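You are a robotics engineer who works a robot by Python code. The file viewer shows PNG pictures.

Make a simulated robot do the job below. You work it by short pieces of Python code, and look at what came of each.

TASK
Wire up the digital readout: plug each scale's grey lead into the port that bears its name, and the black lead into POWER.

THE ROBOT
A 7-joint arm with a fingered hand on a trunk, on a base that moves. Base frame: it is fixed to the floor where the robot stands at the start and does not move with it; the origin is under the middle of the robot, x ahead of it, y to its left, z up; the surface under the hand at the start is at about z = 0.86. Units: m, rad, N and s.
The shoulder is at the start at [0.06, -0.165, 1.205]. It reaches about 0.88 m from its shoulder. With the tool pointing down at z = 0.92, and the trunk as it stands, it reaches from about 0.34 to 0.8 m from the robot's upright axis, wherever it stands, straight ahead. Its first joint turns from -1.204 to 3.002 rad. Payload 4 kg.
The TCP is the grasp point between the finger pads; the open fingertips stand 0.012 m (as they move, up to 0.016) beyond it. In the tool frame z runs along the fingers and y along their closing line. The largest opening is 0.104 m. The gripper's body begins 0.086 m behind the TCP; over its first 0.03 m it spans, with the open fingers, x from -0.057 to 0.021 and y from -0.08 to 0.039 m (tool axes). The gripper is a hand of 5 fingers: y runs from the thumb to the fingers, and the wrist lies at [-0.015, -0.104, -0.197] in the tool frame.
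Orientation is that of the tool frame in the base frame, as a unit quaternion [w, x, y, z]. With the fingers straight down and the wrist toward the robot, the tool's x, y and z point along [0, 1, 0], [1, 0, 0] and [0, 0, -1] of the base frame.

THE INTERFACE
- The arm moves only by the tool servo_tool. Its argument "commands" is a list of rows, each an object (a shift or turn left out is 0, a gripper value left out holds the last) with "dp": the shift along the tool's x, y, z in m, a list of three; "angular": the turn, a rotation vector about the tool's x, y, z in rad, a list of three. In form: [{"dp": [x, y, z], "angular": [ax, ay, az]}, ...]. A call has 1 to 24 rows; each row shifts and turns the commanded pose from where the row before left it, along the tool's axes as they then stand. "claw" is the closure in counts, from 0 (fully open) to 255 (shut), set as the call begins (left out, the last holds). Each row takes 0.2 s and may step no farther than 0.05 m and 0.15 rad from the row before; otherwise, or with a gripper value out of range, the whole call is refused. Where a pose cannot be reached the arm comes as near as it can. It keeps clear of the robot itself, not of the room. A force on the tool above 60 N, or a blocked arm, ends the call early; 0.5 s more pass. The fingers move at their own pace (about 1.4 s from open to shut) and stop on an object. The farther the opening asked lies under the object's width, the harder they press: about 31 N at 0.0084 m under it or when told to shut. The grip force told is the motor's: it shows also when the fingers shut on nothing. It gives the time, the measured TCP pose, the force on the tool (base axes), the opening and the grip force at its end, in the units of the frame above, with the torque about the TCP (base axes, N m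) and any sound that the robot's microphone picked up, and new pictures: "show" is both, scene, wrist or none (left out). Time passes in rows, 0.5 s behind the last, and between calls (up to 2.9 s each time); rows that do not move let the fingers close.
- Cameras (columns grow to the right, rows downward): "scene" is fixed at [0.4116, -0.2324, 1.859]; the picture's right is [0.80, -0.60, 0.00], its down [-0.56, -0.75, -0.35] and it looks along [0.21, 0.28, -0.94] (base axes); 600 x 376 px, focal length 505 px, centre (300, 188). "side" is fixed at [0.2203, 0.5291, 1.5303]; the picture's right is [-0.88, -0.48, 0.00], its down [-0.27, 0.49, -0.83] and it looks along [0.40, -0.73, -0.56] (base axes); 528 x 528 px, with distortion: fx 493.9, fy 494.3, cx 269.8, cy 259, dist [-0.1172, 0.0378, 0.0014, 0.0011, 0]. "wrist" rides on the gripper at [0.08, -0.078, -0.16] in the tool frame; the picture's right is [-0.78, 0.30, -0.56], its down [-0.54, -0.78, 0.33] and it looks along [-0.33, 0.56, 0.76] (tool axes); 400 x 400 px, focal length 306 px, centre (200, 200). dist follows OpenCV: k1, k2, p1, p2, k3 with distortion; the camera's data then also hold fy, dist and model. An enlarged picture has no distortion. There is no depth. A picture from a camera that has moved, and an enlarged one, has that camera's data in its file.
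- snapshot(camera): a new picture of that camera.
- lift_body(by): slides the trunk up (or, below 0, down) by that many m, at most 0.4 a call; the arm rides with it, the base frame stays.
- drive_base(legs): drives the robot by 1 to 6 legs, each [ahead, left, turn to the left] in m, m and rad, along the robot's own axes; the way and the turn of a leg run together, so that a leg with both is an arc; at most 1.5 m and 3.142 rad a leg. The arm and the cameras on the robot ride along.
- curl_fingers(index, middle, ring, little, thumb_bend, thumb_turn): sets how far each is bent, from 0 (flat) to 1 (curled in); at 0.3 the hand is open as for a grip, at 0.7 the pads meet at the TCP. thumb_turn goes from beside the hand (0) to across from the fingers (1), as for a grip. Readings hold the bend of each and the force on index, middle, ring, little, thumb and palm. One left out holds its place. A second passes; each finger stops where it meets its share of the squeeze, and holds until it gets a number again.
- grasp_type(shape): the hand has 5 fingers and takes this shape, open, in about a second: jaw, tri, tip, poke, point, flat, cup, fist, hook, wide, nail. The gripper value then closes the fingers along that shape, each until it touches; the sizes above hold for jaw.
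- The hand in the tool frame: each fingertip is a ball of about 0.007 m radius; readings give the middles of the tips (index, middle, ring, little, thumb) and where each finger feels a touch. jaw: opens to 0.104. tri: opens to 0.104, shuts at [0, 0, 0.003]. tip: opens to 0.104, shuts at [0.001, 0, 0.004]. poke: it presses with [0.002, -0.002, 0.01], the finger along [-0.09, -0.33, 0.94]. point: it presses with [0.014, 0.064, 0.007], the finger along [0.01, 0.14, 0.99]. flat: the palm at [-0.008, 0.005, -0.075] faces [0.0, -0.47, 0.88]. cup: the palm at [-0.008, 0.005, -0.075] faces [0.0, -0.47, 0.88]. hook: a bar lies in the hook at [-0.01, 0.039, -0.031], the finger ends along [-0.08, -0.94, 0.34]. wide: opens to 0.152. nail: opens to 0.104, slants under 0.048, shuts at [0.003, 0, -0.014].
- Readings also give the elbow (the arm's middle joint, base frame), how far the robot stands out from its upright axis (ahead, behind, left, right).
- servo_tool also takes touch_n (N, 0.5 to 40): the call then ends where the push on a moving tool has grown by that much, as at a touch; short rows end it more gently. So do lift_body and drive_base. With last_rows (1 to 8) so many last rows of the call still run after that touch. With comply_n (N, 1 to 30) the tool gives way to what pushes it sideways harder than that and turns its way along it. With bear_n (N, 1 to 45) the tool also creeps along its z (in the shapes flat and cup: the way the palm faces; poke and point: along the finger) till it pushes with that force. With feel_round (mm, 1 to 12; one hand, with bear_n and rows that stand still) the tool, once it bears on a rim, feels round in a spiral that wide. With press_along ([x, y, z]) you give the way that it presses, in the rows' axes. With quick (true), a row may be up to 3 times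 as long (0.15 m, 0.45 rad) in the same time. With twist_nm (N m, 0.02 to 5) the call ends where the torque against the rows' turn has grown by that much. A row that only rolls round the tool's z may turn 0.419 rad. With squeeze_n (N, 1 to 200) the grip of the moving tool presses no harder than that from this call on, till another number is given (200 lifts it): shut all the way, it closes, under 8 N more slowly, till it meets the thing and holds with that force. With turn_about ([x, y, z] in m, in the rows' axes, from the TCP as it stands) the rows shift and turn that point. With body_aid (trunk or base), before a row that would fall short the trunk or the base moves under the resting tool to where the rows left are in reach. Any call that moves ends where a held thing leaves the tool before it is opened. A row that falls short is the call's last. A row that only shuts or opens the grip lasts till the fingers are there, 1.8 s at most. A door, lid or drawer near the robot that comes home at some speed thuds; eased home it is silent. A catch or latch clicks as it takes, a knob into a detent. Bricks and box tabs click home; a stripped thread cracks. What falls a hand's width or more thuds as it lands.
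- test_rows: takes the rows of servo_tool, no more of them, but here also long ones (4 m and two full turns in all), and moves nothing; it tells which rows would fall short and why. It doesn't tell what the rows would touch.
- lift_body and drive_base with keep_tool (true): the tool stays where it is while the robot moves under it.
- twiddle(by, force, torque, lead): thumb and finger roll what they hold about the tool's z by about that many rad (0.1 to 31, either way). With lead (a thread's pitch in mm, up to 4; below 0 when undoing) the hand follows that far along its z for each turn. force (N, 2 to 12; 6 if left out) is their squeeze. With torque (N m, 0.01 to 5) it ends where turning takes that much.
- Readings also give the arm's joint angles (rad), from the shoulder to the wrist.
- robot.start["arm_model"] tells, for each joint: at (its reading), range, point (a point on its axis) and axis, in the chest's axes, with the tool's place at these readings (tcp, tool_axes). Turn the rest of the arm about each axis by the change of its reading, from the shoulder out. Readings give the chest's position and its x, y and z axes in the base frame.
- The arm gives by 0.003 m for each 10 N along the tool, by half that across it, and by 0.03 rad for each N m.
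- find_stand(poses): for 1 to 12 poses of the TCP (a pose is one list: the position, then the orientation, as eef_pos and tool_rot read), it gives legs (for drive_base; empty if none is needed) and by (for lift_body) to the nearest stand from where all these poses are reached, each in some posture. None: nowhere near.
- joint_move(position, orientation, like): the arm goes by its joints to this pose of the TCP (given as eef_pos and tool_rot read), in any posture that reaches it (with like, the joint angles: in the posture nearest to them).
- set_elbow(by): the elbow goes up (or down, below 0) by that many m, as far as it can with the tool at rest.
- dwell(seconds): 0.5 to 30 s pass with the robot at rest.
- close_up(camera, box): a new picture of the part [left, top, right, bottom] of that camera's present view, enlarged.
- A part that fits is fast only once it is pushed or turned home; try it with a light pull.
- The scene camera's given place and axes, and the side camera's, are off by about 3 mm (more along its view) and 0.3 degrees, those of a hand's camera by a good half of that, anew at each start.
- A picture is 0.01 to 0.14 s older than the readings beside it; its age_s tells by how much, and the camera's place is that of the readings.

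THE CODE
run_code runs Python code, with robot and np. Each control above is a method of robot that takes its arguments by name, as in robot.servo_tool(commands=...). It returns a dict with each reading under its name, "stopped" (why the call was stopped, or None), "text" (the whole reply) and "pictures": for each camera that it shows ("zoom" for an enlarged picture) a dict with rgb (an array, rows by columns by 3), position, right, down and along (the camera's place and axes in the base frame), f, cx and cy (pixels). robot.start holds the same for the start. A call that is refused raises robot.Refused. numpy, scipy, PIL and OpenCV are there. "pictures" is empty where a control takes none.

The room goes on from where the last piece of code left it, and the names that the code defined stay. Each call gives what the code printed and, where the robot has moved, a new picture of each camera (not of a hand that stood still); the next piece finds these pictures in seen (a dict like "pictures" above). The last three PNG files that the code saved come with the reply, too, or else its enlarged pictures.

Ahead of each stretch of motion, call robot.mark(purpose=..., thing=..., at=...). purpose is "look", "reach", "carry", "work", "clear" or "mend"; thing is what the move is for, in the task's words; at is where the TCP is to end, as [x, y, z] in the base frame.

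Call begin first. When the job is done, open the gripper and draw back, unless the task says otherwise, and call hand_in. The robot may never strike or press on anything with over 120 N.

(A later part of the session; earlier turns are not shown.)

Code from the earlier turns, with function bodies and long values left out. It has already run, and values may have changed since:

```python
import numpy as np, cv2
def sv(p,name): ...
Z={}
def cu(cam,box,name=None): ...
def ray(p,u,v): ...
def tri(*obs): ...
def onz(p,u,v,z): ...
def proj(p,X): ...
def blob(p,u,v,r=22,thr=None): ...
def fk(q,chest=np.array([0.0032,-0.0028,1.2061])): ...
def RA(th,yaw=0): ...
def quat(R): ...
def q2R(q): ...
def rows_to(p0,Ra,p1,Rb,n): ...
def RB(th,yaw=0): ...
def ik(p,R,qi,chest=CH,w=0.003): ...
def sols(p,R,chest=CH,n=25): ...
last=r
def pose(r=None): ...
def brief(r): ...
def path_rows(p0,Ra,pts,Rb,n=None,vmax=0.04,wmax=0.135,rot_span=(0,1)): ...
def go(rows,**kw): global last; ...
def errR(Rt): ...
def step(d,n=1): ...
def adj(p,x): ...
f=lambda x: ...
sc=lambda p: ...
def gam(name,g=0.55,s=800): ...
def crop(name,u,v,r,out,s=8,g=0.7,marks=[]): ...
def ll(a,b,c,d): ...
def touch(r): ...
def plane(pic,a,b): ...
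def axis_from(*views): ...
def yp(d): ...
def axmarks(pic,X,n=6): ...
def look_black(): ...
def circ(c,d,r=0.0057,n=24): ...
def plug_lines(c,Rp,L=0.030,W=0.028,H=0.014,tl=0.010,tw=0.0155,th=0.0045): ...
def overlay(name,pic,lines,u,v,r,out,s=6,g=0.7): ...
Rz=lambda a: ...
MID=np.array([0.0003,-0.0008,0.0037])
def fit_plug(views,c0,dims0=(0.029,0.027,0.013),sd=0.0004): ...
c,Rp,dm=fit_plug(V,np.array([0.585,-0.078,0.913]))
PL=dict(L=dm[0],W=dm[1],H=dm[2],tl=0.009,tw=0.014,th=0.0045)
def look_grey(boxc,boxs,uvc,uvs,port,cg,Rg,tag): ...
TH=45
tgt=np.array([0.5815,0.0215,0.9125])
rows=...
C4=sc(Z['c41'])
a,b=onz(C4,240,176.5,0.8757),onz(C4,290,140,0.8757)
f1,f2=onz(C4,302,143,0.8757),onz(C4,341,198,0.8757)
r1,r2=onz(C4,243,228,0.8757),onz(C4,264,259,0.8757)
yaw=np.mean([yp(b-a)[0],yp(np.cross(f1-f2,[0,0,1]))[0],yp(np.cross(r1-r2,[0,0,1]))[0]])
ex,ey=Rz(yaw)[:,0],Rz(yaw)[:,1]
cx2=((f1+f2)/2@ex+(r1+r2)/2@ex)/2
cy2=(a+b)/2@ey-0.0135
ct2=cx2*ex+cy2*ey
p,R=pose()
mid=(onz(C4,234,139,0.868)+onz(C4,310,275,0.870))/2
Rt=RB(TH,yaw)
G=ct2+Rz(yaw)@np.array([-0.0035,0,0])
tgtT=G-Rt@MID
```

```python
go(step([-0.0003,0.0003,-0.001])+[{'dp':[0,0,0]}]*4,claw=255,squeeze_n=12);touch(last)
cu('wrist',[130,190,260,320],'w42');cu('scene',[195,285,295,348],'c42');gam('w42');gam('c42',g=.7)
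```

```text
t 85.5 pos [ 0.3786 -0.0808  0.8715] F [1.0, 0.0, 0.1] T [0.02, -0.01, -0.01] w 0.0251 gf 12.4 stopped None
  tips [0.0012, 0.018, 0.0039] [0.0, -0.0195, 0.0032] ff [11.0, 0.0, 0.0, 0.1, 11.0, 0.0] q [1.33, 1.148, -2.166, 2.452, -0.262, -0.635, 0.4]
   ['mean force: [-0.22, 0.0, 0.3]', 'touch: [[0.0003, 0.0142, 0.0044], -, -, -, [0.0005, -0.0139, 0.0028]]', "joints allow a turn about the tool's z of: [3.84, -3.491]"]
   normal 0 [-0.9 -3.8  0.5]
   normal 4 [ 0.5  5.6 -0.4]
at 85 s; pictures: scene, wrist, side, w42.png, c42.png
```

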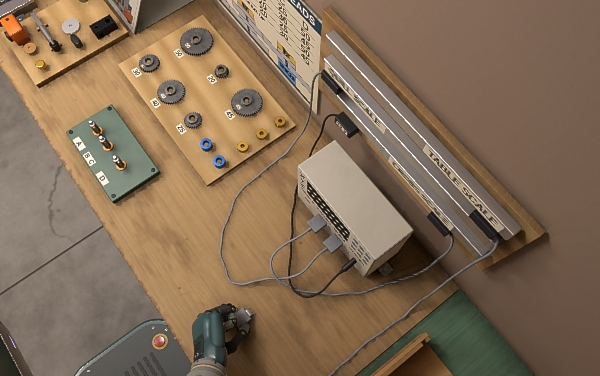

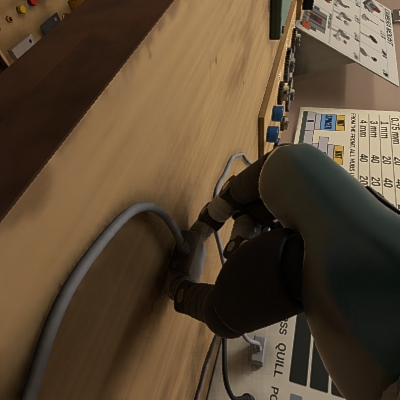

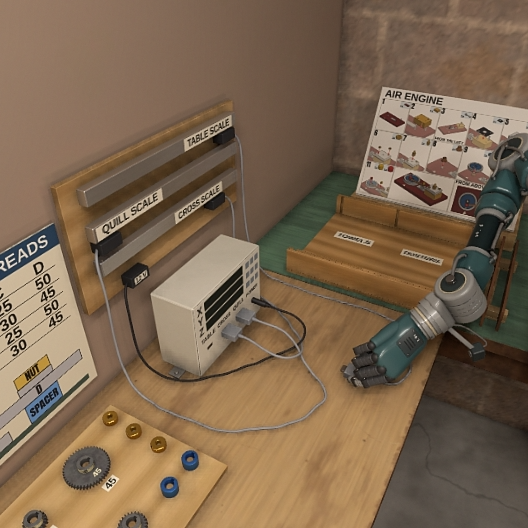

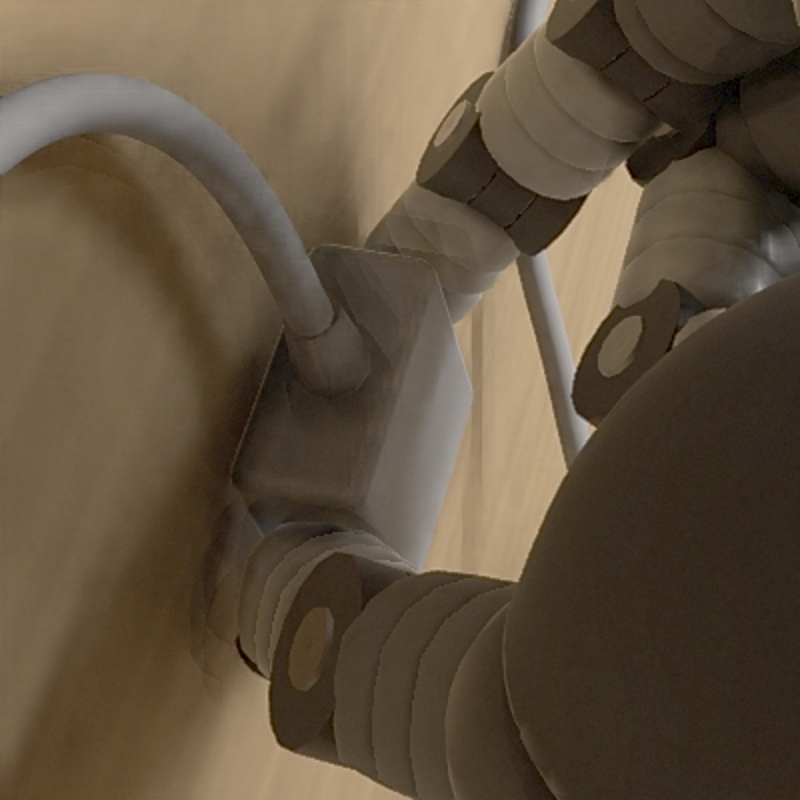

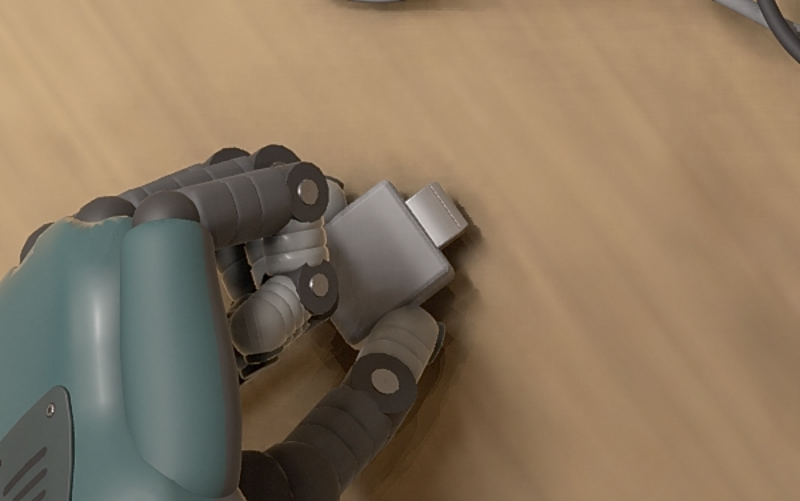

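```python
p,R=pose()
Rt=RB(TH,0.0)
tgt=np.array([0.5815,0.0220,0.9135])
rows=path_rows(p,R,[p+[0.018,0,0.04],[0.44,-0.04,0.985],[0.51,0.03,0.975],[0.555,0.023,0.925],tgt],Rt,vmax=0.025,rot_span=(0.1,0.9))
t=robot.test_rows(commands=rows)['text'];print(len(rows),t)
if t.startswith('every'):
    robot.mark(purpose='carry',thing='TABLE scale plug',at=tgt.tolist())
    go(rows);touch(last);print(errR(Rt))
cu('wrist',[130,190,260,320],'w43');cu('scene',[250,166,350,229],'c43');cu('side',[175,306,263,394],'s43')
crop('c43',310,240,75,'k1',s=6);crop('s43',250,255,60,'k2',s=7);crop('w43',180,205,90,'k3',s=5,g=.55)
```

```text
15 every row is in reach
fingertips at the last pose, as now bent (base frame): [[0.582, 0.04, 0.908], [0.55, 0.018, 0.954], [0.556, 0.015, 0.971], [0.56, 0.014, 0.983], [0.582, 0.003, 0.91]]
t 89.0 pos [0.5807 0.0226 0.9127] F [0.5, 0.3, -0.9] T [-0.01, 0.02, 0.03] w 0.0247 gf 12.5 stopped None
  tips [0.0012, 0.018, 0.0039] [0.0, -0.0195, 0.0032] ff [10.8, 0.0, 0.1, 0.1, 10.8, 0.0] q [1.614, 0.618, -2.07, 1.874, 0.333, -0.412, 0.326]
   ['touch: [[0.0008, 0.0141, 0.0047], -, -, -, [0.0008, -0.0137, 0.0032]]', "joints allow a turn about the tool's z of: [3.316, -0.349]"]
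   normal 0 [-0.4 -3.9  0.8]
   normal 4 [0.8 5.8 0. ]
[0.2736 0.2273 0.2373]
at 89 s; pictures: scene, wrist, side, k1.png, k2.png, k3.png
```

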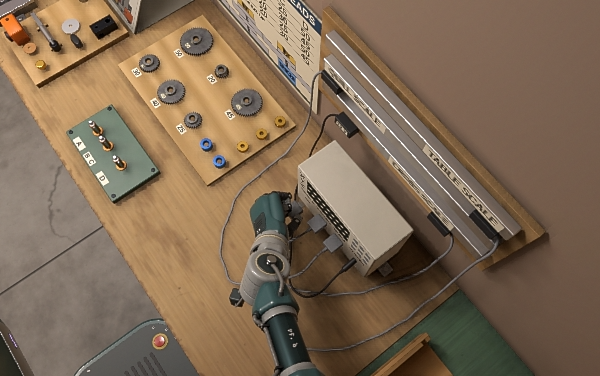

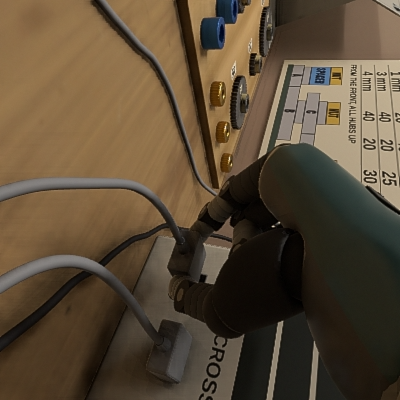

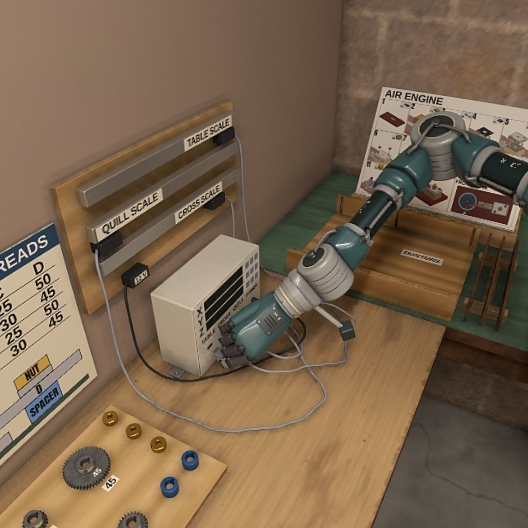

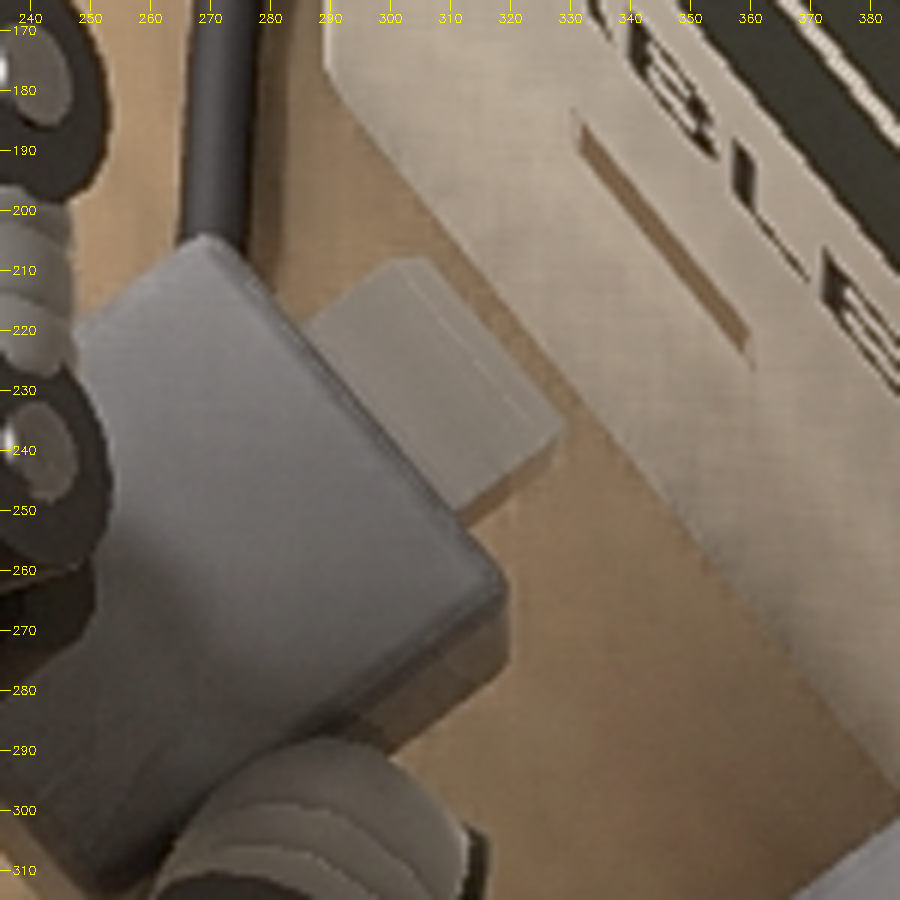

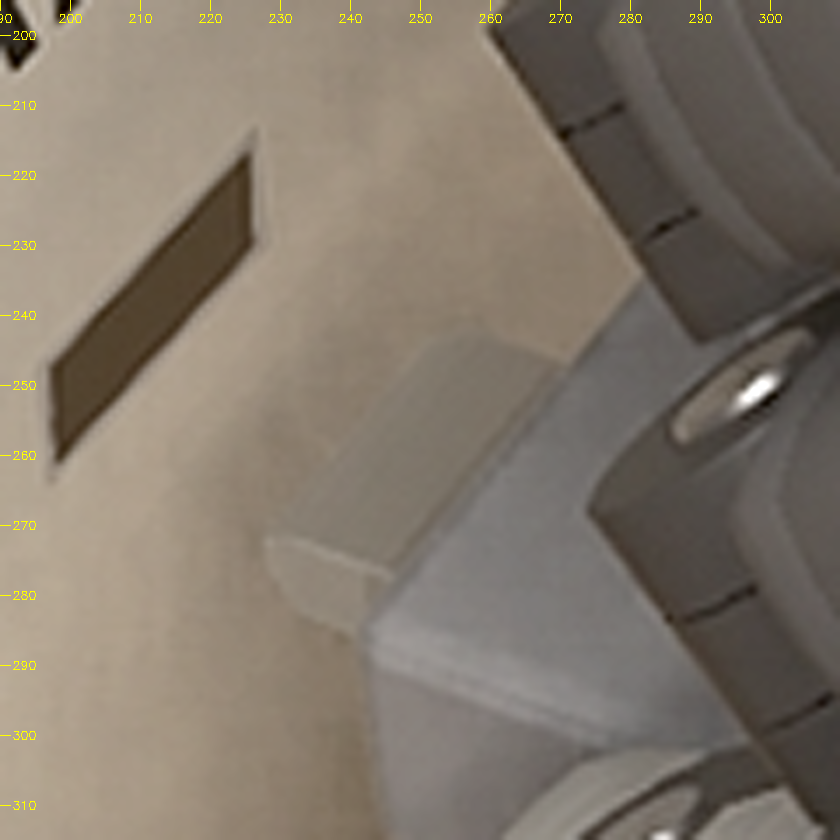

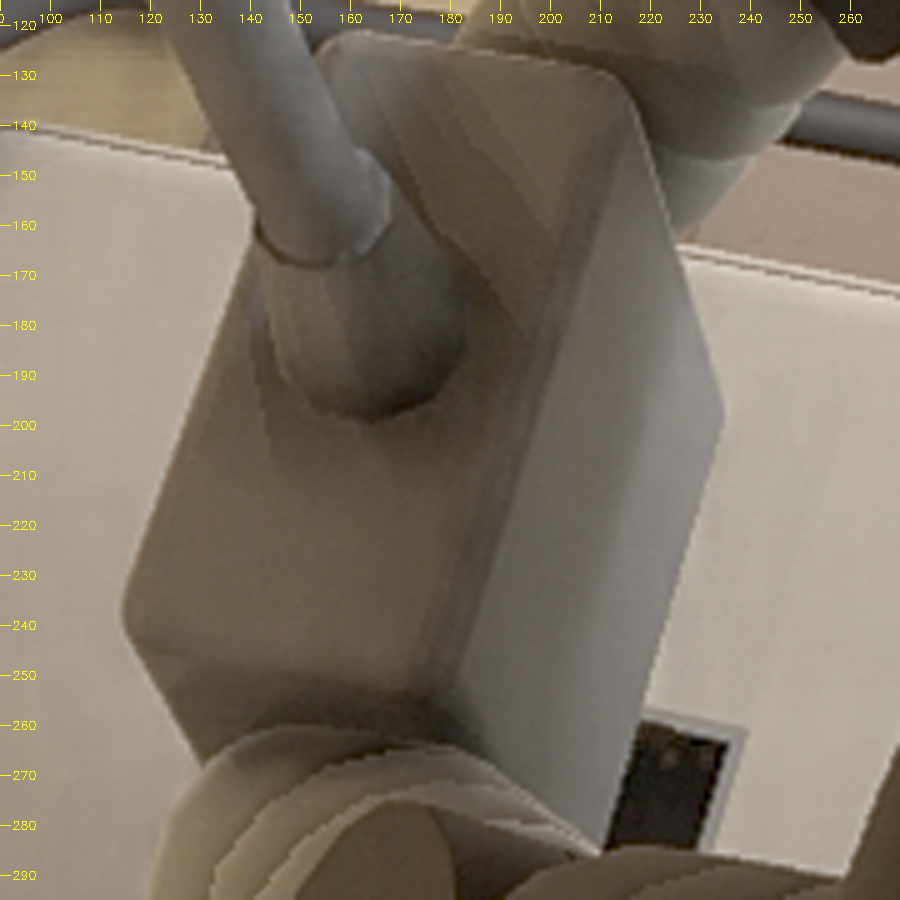

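```python
V=[(sc(Z['c43']),0,{'TL':[(249,218.3),(265,205.7)],'TF':[(277,209),(285.5,218.7),(313,253),(318,259)],'BR':[(317,278),(302,289.3)]}),
   (Z['s43'],0,{'TF':[(280,235.5),(272,245.7),(245,279.5)],'FL':[(242.3,292),(244.3,312)]}),
   (Z['w43'],1,{'BB':[(140.5,164),(116,230)],'RL':[(165,121.5),(208,128.6)],'TL':[(221.5,151),(233,191)],'TF':[(233,208),(211.5,283)],'BR':[(117.5,245),(130,266.5)]})]
c,Rp,_=fit_plug(V,np.array([0.583,0.02,0.913]),dims0=dm,sd=0.0002)
portT,e=tri((sc(Z['c43']),345.8,204.6),(Z['s43'],211.7,238.8));print('port',portT,e)
nose=c+Rp@[dm[0]/2+0.009,0,0];print('nose',nose,'port-nose',portT-nose)
ln=plug_lines(c,Rp,**PL)
overlay('c43',sc(Z['c43']),ln,310,240,75,'k1',s=6);overlay('s43',Z['s43'],ln,250,275,65,'k2',s=7)
```

```text
c [0.5836 0.0209 0.9105] roll,pitch(nose down +),yaw [-1.7  0.3  0.8] dims [0.0292 0.0274 0.0135] woff [ 0.0008 -0.0006  0.0024] rms 0.81
port [0.618  0.02   0.9125] [0.0, 0.0]
nose [0.6071 0.0213 0.9103] port-nose [ 0.0109 -0.0012  0.0022]
at 89 s; pictures: k1.png, k2.png
```

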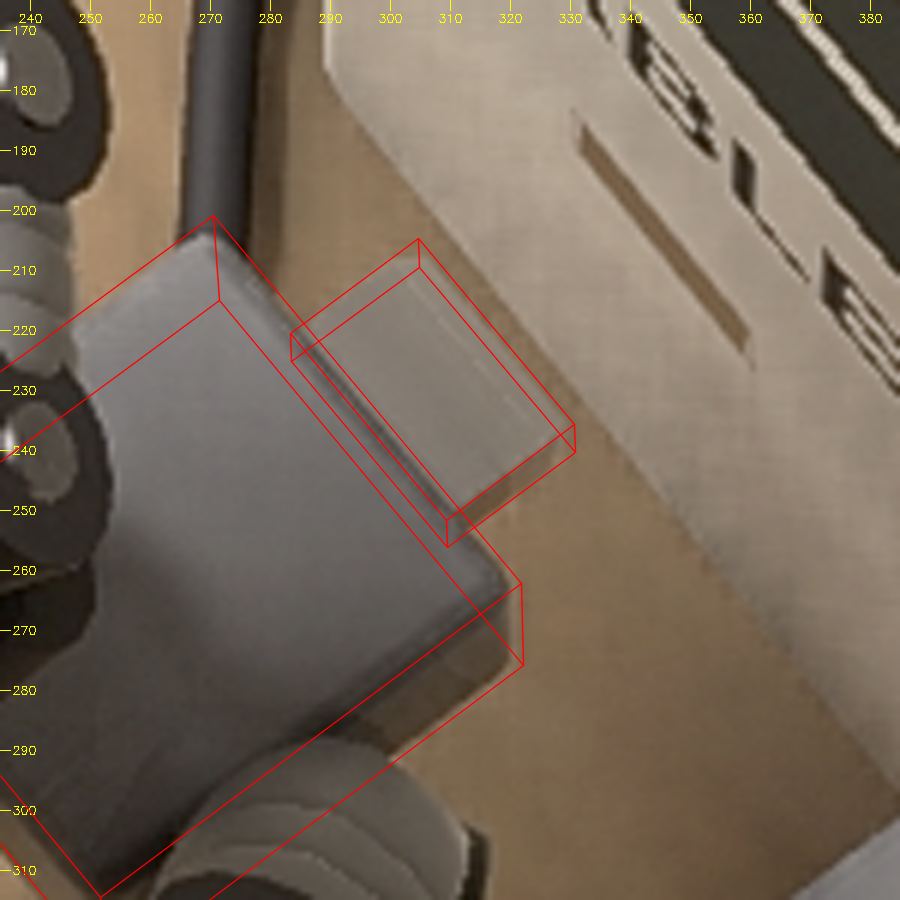

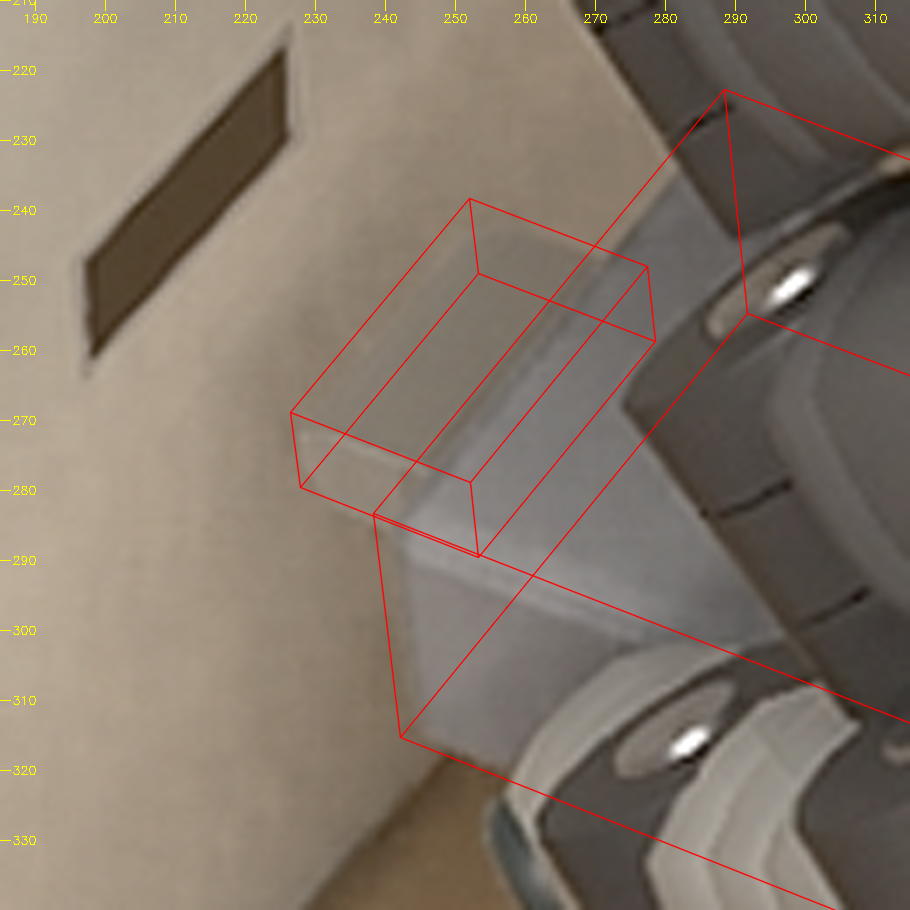

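```python
p43,R43=pose()
robot.mark(purpose='work',thing='TABLE scale plug into TABLE',at=(p43+[0.021,-0.0012,0.0026]).tolist())
rows=step([0.0045,-0.001,0.0026],2)+step([0.004,0,0],2)
for r_ in rows[:2]: r_['angular']=(R43.T@np.radians([1.5,0,-0.6])/2).tolist()
go(rows,touch_n=3);touch(last)
p,R=pose();print(p-p43)
cal=portT-[dm[0]/2+0.009+0.002,0,0]
look_grey([250,166,350,229],[175,306,263,394],(325,225),(235,252),portT,cal,np.eye(3),'44')
```

```text
t 90.2 pos [0.5897 0.0208 0.9141] F [-0.2, 0.9, -0.5] T [0.02, -0.01, 0.02] w 0.0236 gf 12.0 stopped None
  tips [0.0012, 0.018, 0.0039] [0.0019, -0.019, 0.0031] ff [10.6, 0.0, 0.1, 0.1, 10.7, 0.1] q [1.6, 0.627, -2.051, 1.852, 0.328, -0.389, 0.333]
   ['touch: [[0.0015, 0.0142, 0.0045], -, -, -, [0.001, -0.0139, 0.0032]]', "joints allow a turn about the tool's z of: [3.316, -0.349]"]
   normal 0 [ 0.3 -3.8  0.6]
   normal 4 [-0.9  5.1  0.1]
[ 0.009  -0.0018  0.0014]
at 90 s; pictures: scene, wrist, side, k1.png, k2.png, k3.png
```

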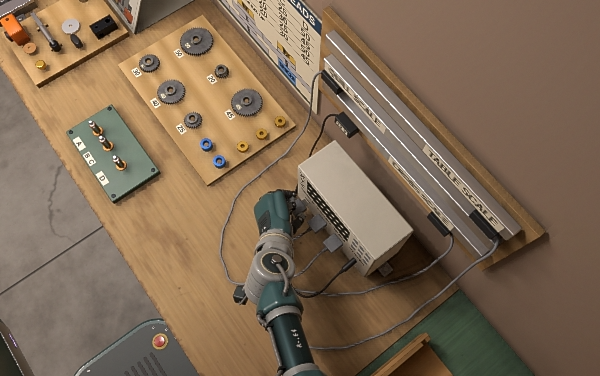

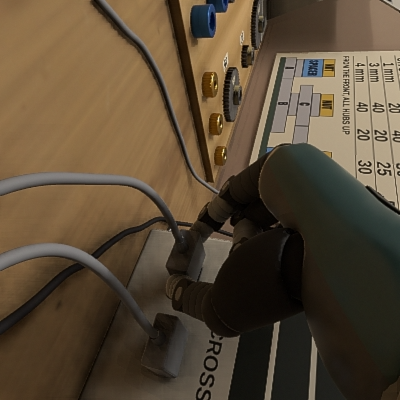

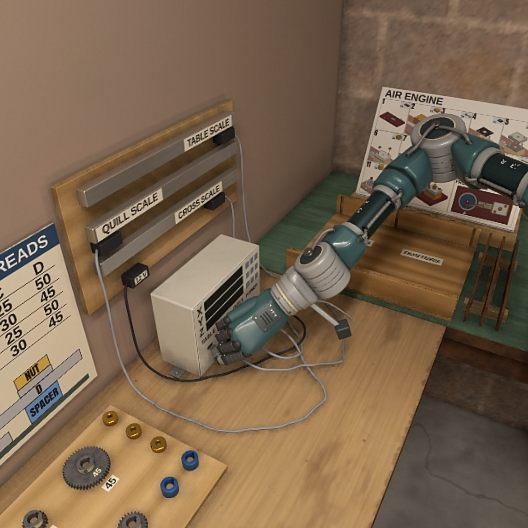

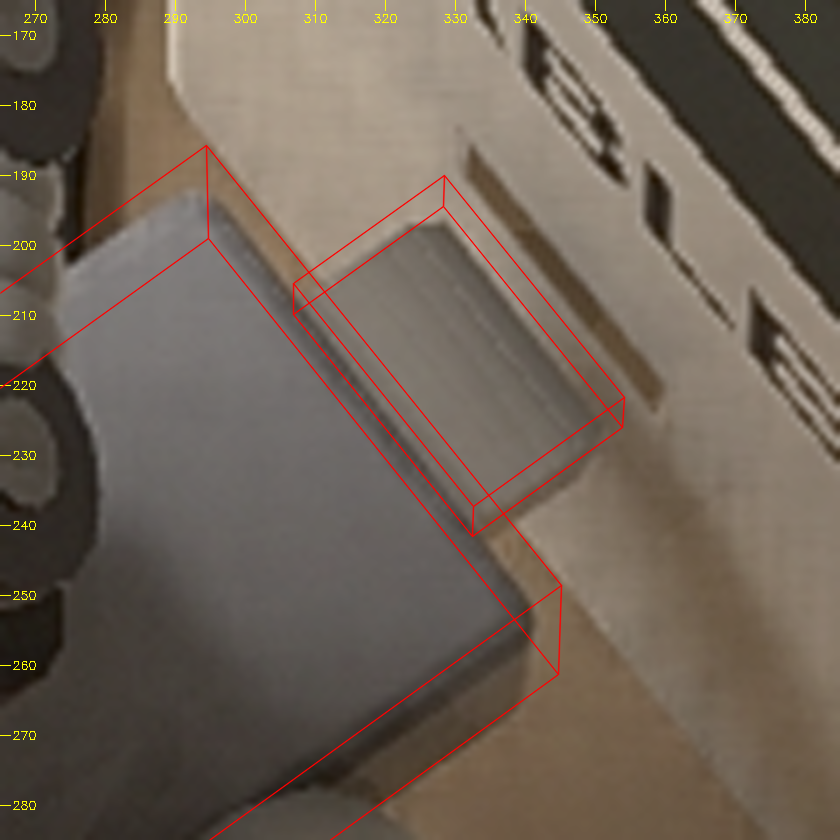

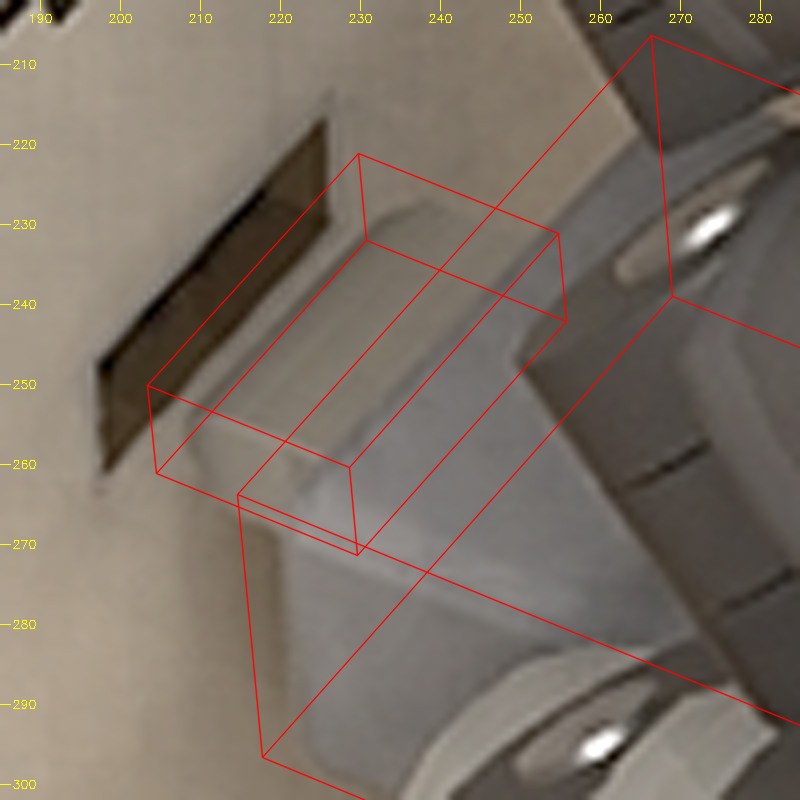

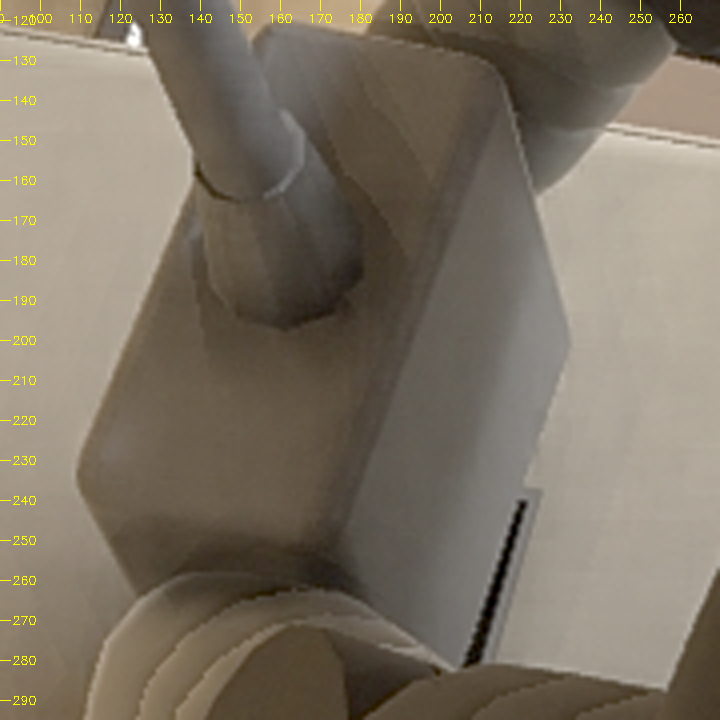

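```python
V=[(sc(Z['c44']),0,{'TL':[(275,202.3),(290,192.3)],'TF':[(299,196),(309,208),(334,242),(339,249)],'BR':[(337,267),(323,277)]}),
   (Z['s44'],0,{'TF':[(262,221.3),(252,232),(223,262.5)],'FL':[(219.8,272),(222.3,293)],'BL':[(226,299),(233,301.8)]}),
   (Z['w44'],1,{'BB':[(138,161),(111,226)],'RL':[(163,121.5),(208,128.8)],'TL':[(220,151),(231,192)],'TF':[(231,208),(205,280)],'BR':[(111.5,241),(124,263)]})]
c,Rp,_=fit_plug(V,np.array([0.592,0.02,0.913]),dims0=dm,sd=0.0002)
nose=c+Rp@[dm[0]/2+0.009,0,0];print('nose',nose,'port-nose',portT-nose,'port-c',portT-c)
ln=plug_lines(c,Rp,**PL)
overlay('c44',sc(Z['c44']),ln,325,225,60,'k1',s=7);overlay('s44',Z['s44'],ln,235,255,50,'k2',s=8)
```

```text
c [0.5916 0.02   0.9116] roll,pitch(nose down +),yaw [ 2.   0.5 -1. ] dims [0.0291 0.0275 0.0135] woff [-0.001  -0.0003  0.0019] rms 0.73
nose [0.6151 0.0196 0.9114] port-nose [0.0028 0.0004 0.0011] port-c [0.0264 0.     0.0009]
at 90 s; pictures: k1.png, k2.png
```

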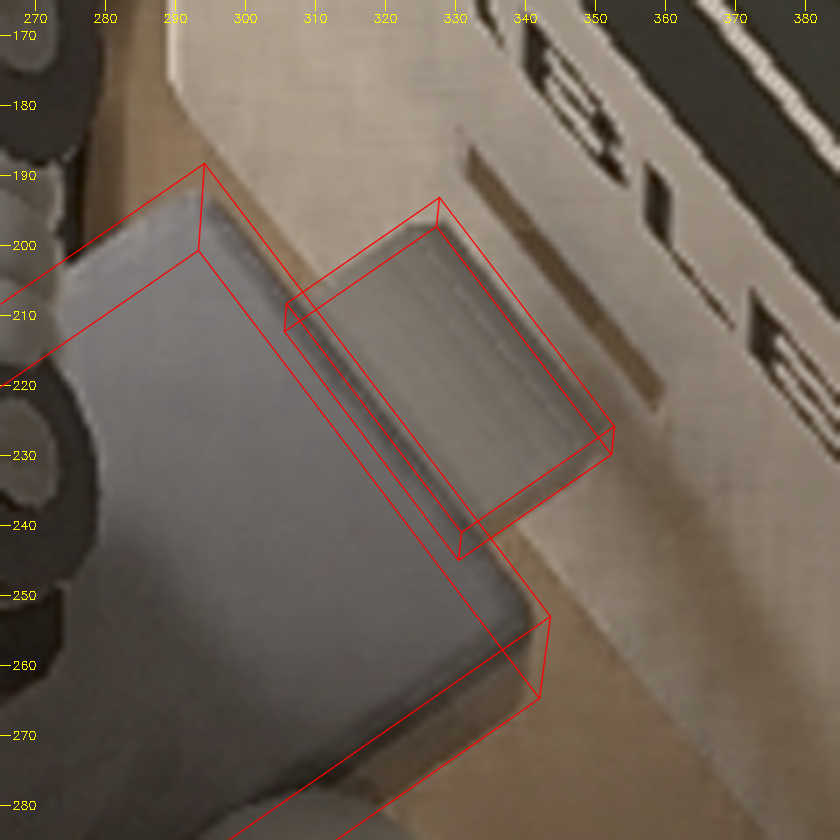

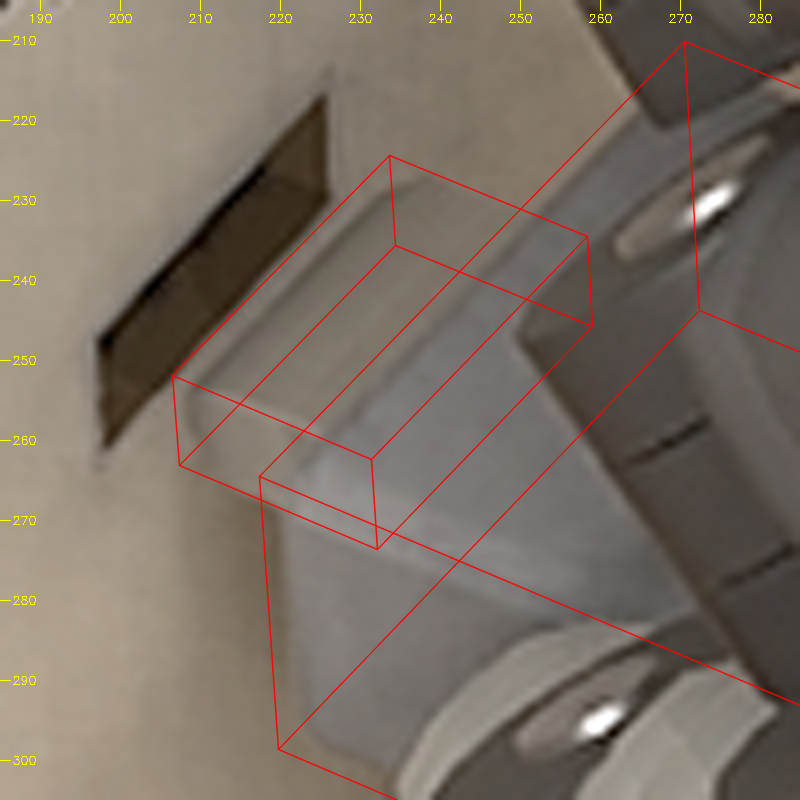

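```python
p,R=pose()
rows=step([0.0012,0,0.0014])+step([0.011,0,0.0002],6)
rows[0]['angular']=(R.T@np.radians([-1.2,0,0.8])).tolist()
go(rows,touch_n=5);touch(last)
p,R=pose();print(p-p43)
cal=portT-[dm[0]/2+0.006,0,0]
look_grey([250,166,350,229],[175,306,263,394],(325,225),(235,252),portT,cal,np.eye(3),'44')
```

```text
t 92.1 pos [0.5939 0.021  0.9162] F [-1.9, -0.5, -0.2] T [-0.01, 0.01, -0.01] w 0.0236 gf 11.9 stopped stopped in row 7: the force on the tool changed by as much as was asked; the commanded pose now lies on the row's line, as far along as the tool got
  tips [0.0012, 0.018, 0.0039] [0.0011, -0.0187, 0.0029] ff [11.4, 0.0, 0.0, 0.0, 11.4, 0.1] q [1.641, 0.599, -2.091, 1.826, 0.375, -0.363, 0.311]
   ['touch: [[0.001, 0.0142, 0.0037], -, -, -, [0.0013, -0.0144, 0.0026]]', "joints allow a turn about the tool's z of: [3.316, -0.349]", "stopped in row 7: the force on the tool changed by as much as was asked; the commanded pose now lies on the row's line, as far along as the tool got"]
   normal 0 [-0.2 -3.8 -0.2]
   normal 4 [ 0.2  4.3 -0.3]
[ 0.0132 -0.0016  0.0035]
at 92 s; pictures: scene, wrist, side, k1.png, k2.png, k3.png
```

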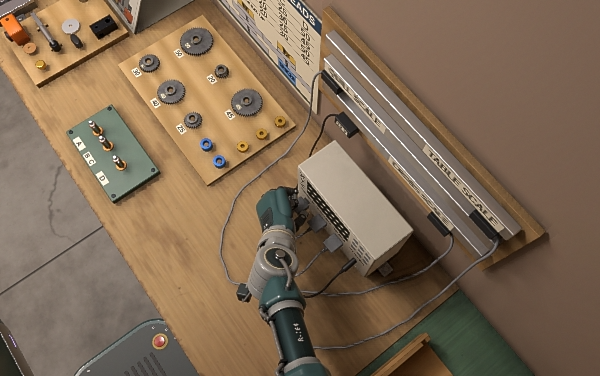

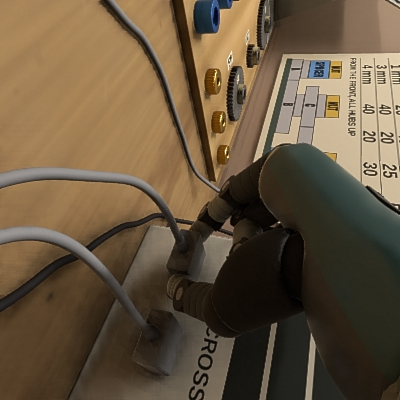

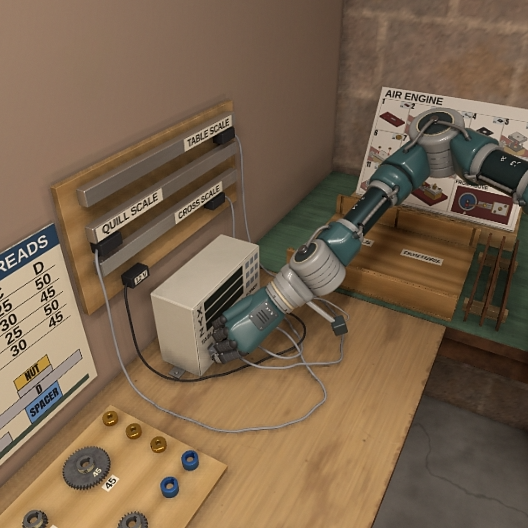

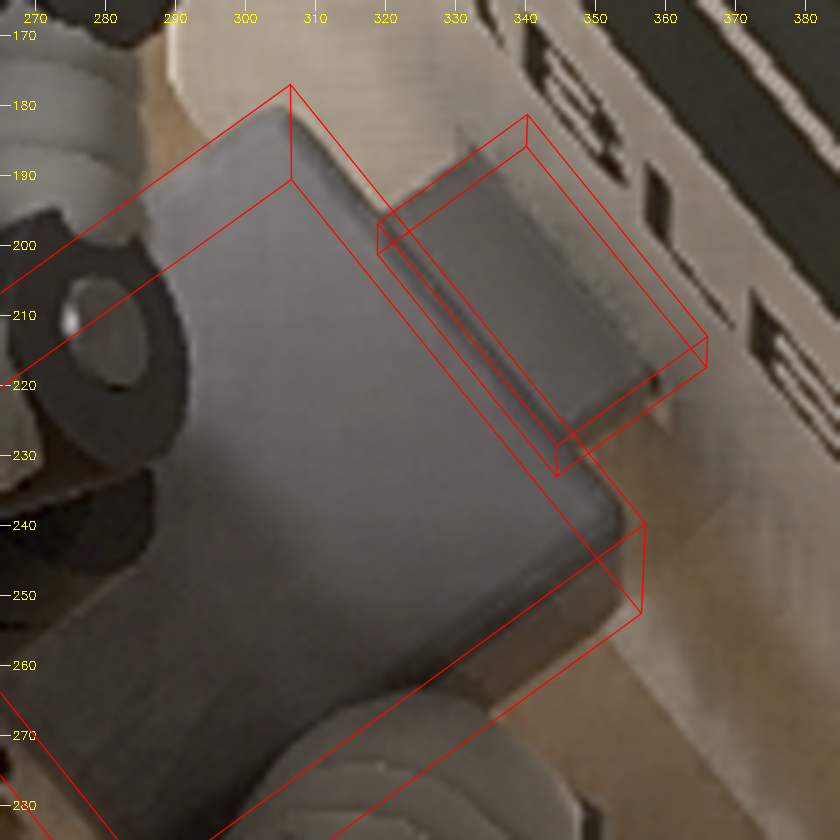

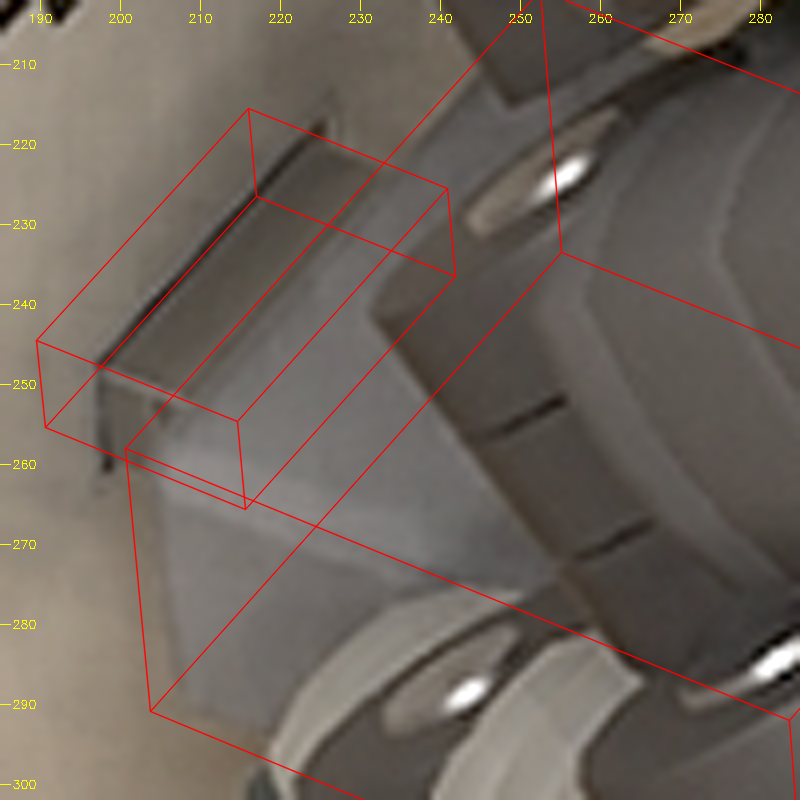

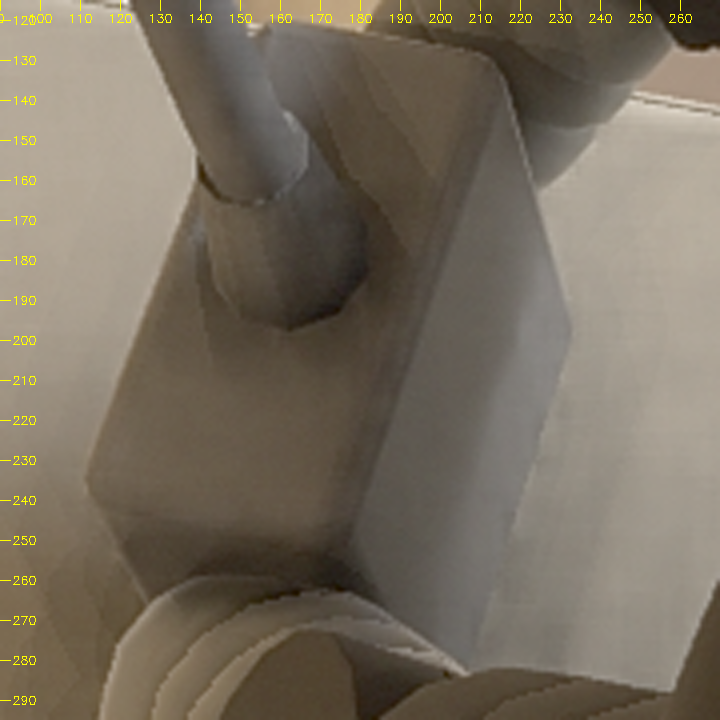

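```python
go(step([0.015,-0.0013,0.0005],8),claw=255,squeeze_n=21,touch_n=18);touch(last)
p,R=pose();print(p-p43)
cal=portT-[dm[0]/2,0,0]
look_grey([250,166,350,229],[175,306,263,394],(335,215),(225,247),portT,cal,np.eye(3),'44')
```

```text
t 94.0 pos [0.6031 0.0214 0.9178] F [-13.1, -1.0, 0.4] T [0.01, 0.04, -0.03] w 0.0237 gf 21.4 stopped None
  tips [0.0027, 0.018, 0.0047] [0.0031, -0.0193, 0.0032] ff [21.5, 0.0, 0.1, 0.1, 22.3, 0.1] q [1.655, 0.578, -2.108, 1.778, 0.407, -0.319, 0.304]
   ['touch: [[0.0027, 0.0139, 0.0034], -, -, -, [0.0027, -0.0142, 0.0031]]', "joints allow a turn about the tool's z of: [3.142, -0.349]", 'heard: snap']
   normal 0 [ 0.  -4.1 -1.3]
   normal 4 [-0.4  5.1 -0.1]
[ 0.0224 -0.0012  0.0051]
at 94 s; pictures: scene, wrist, side, k1.png, k2.png, k3.png
```

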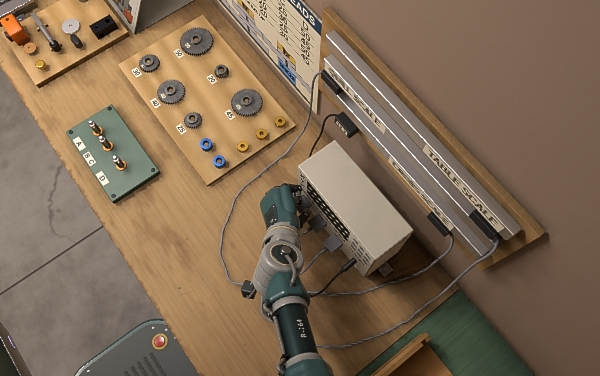

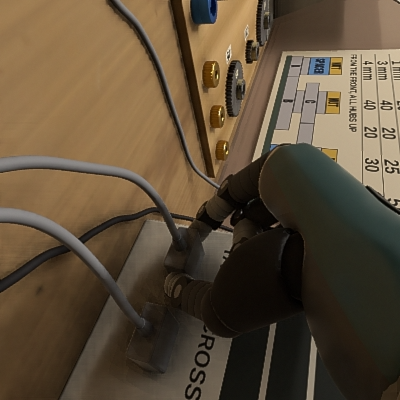

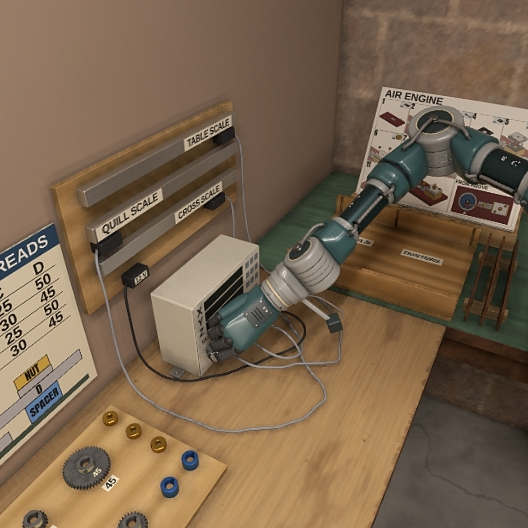

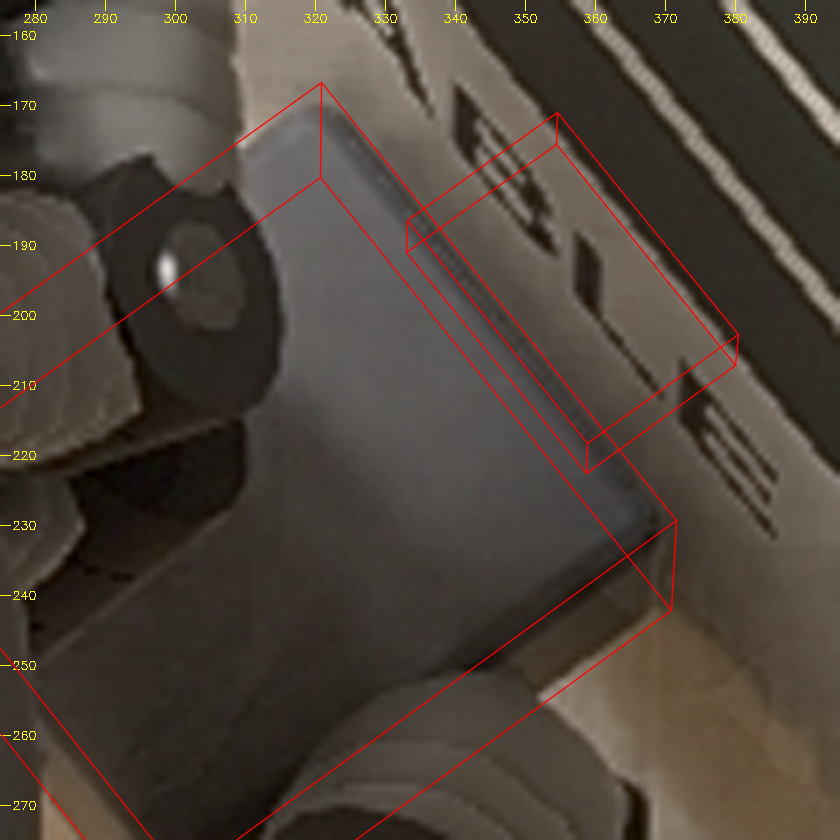

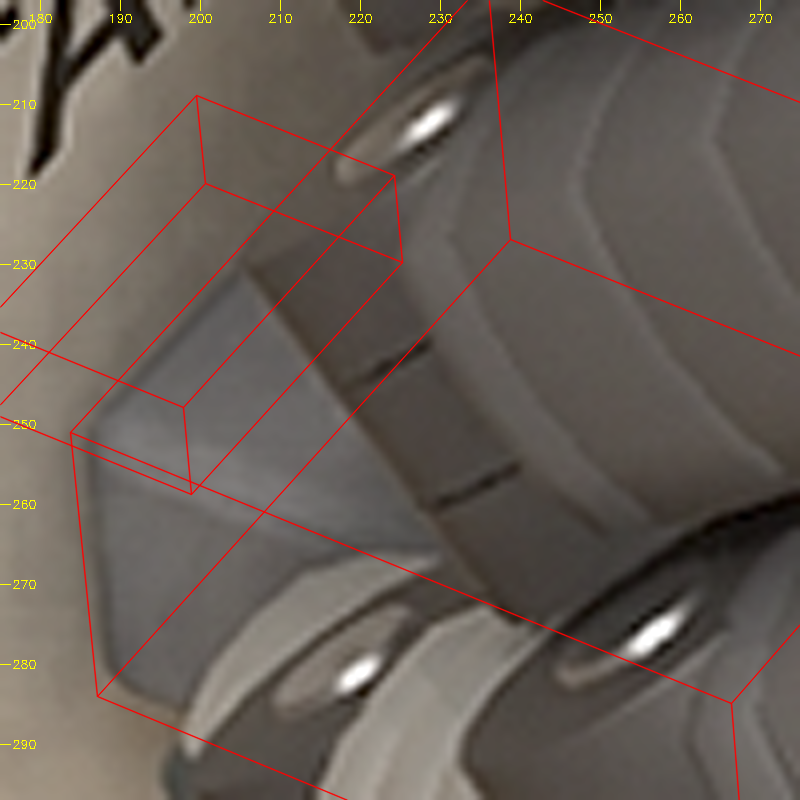

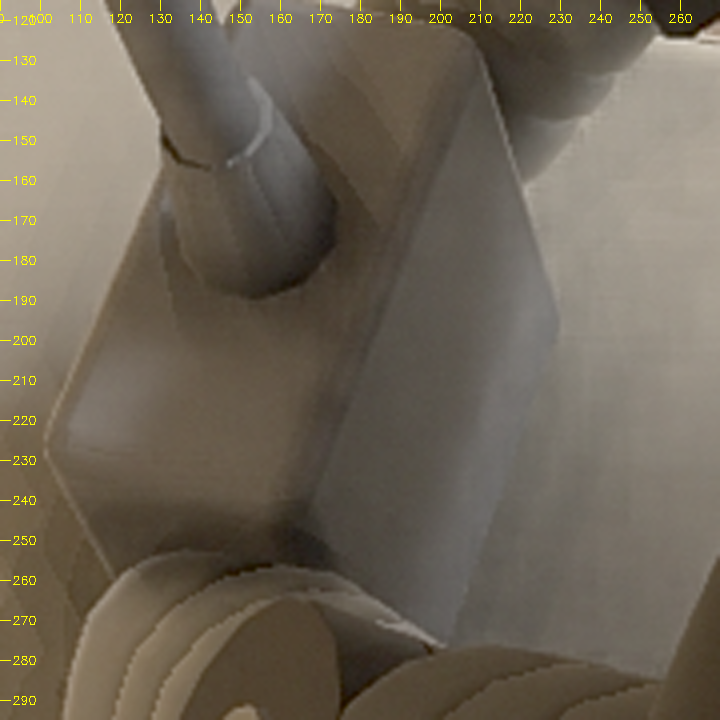

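```python
go(step([-0.0112,0.0012,-0.0005],4)+[{'dp':[0,0,0]}]*2);touch(last)
look_grey([250,166,350,229],[175,306,263,394],(335,215),(225,247),portT,cal,np.eye(3),'44')
```

```text
t 95.3 pos [0.6011 0.0205 0.9158] F [0.8, 1.5, 1.2] T [0.07, -0.02, -0.02] w 0.0235 gf 21.0 stopped None
  tips [0.0011, 0.0187, 0.0041] [0.0008, -0.0189, 0.0024] ff [21.5, 0.1, 0.0, 0.0, 20.1, 0.0] q [1.639, 0.593, -2.089, 1.805, 0.382, -0.353, 0.305]
   ['mean force: [0.29, 1.24, 0.49]', 'touch: [[0.0021, 0.0135, 0.0043], -, -, -, [0.0012, -0.0135, 0.0027]]', "joints allow a turn about the tool's z of: [3.142, -0.349]"]
   normal 0 [ 1.  -5.2  0.2]
   normal 4 [0.4 5.4 0.3]
at 95 s; pictures: scene, wrist, side, k1.png, k2.png, k3.png
```

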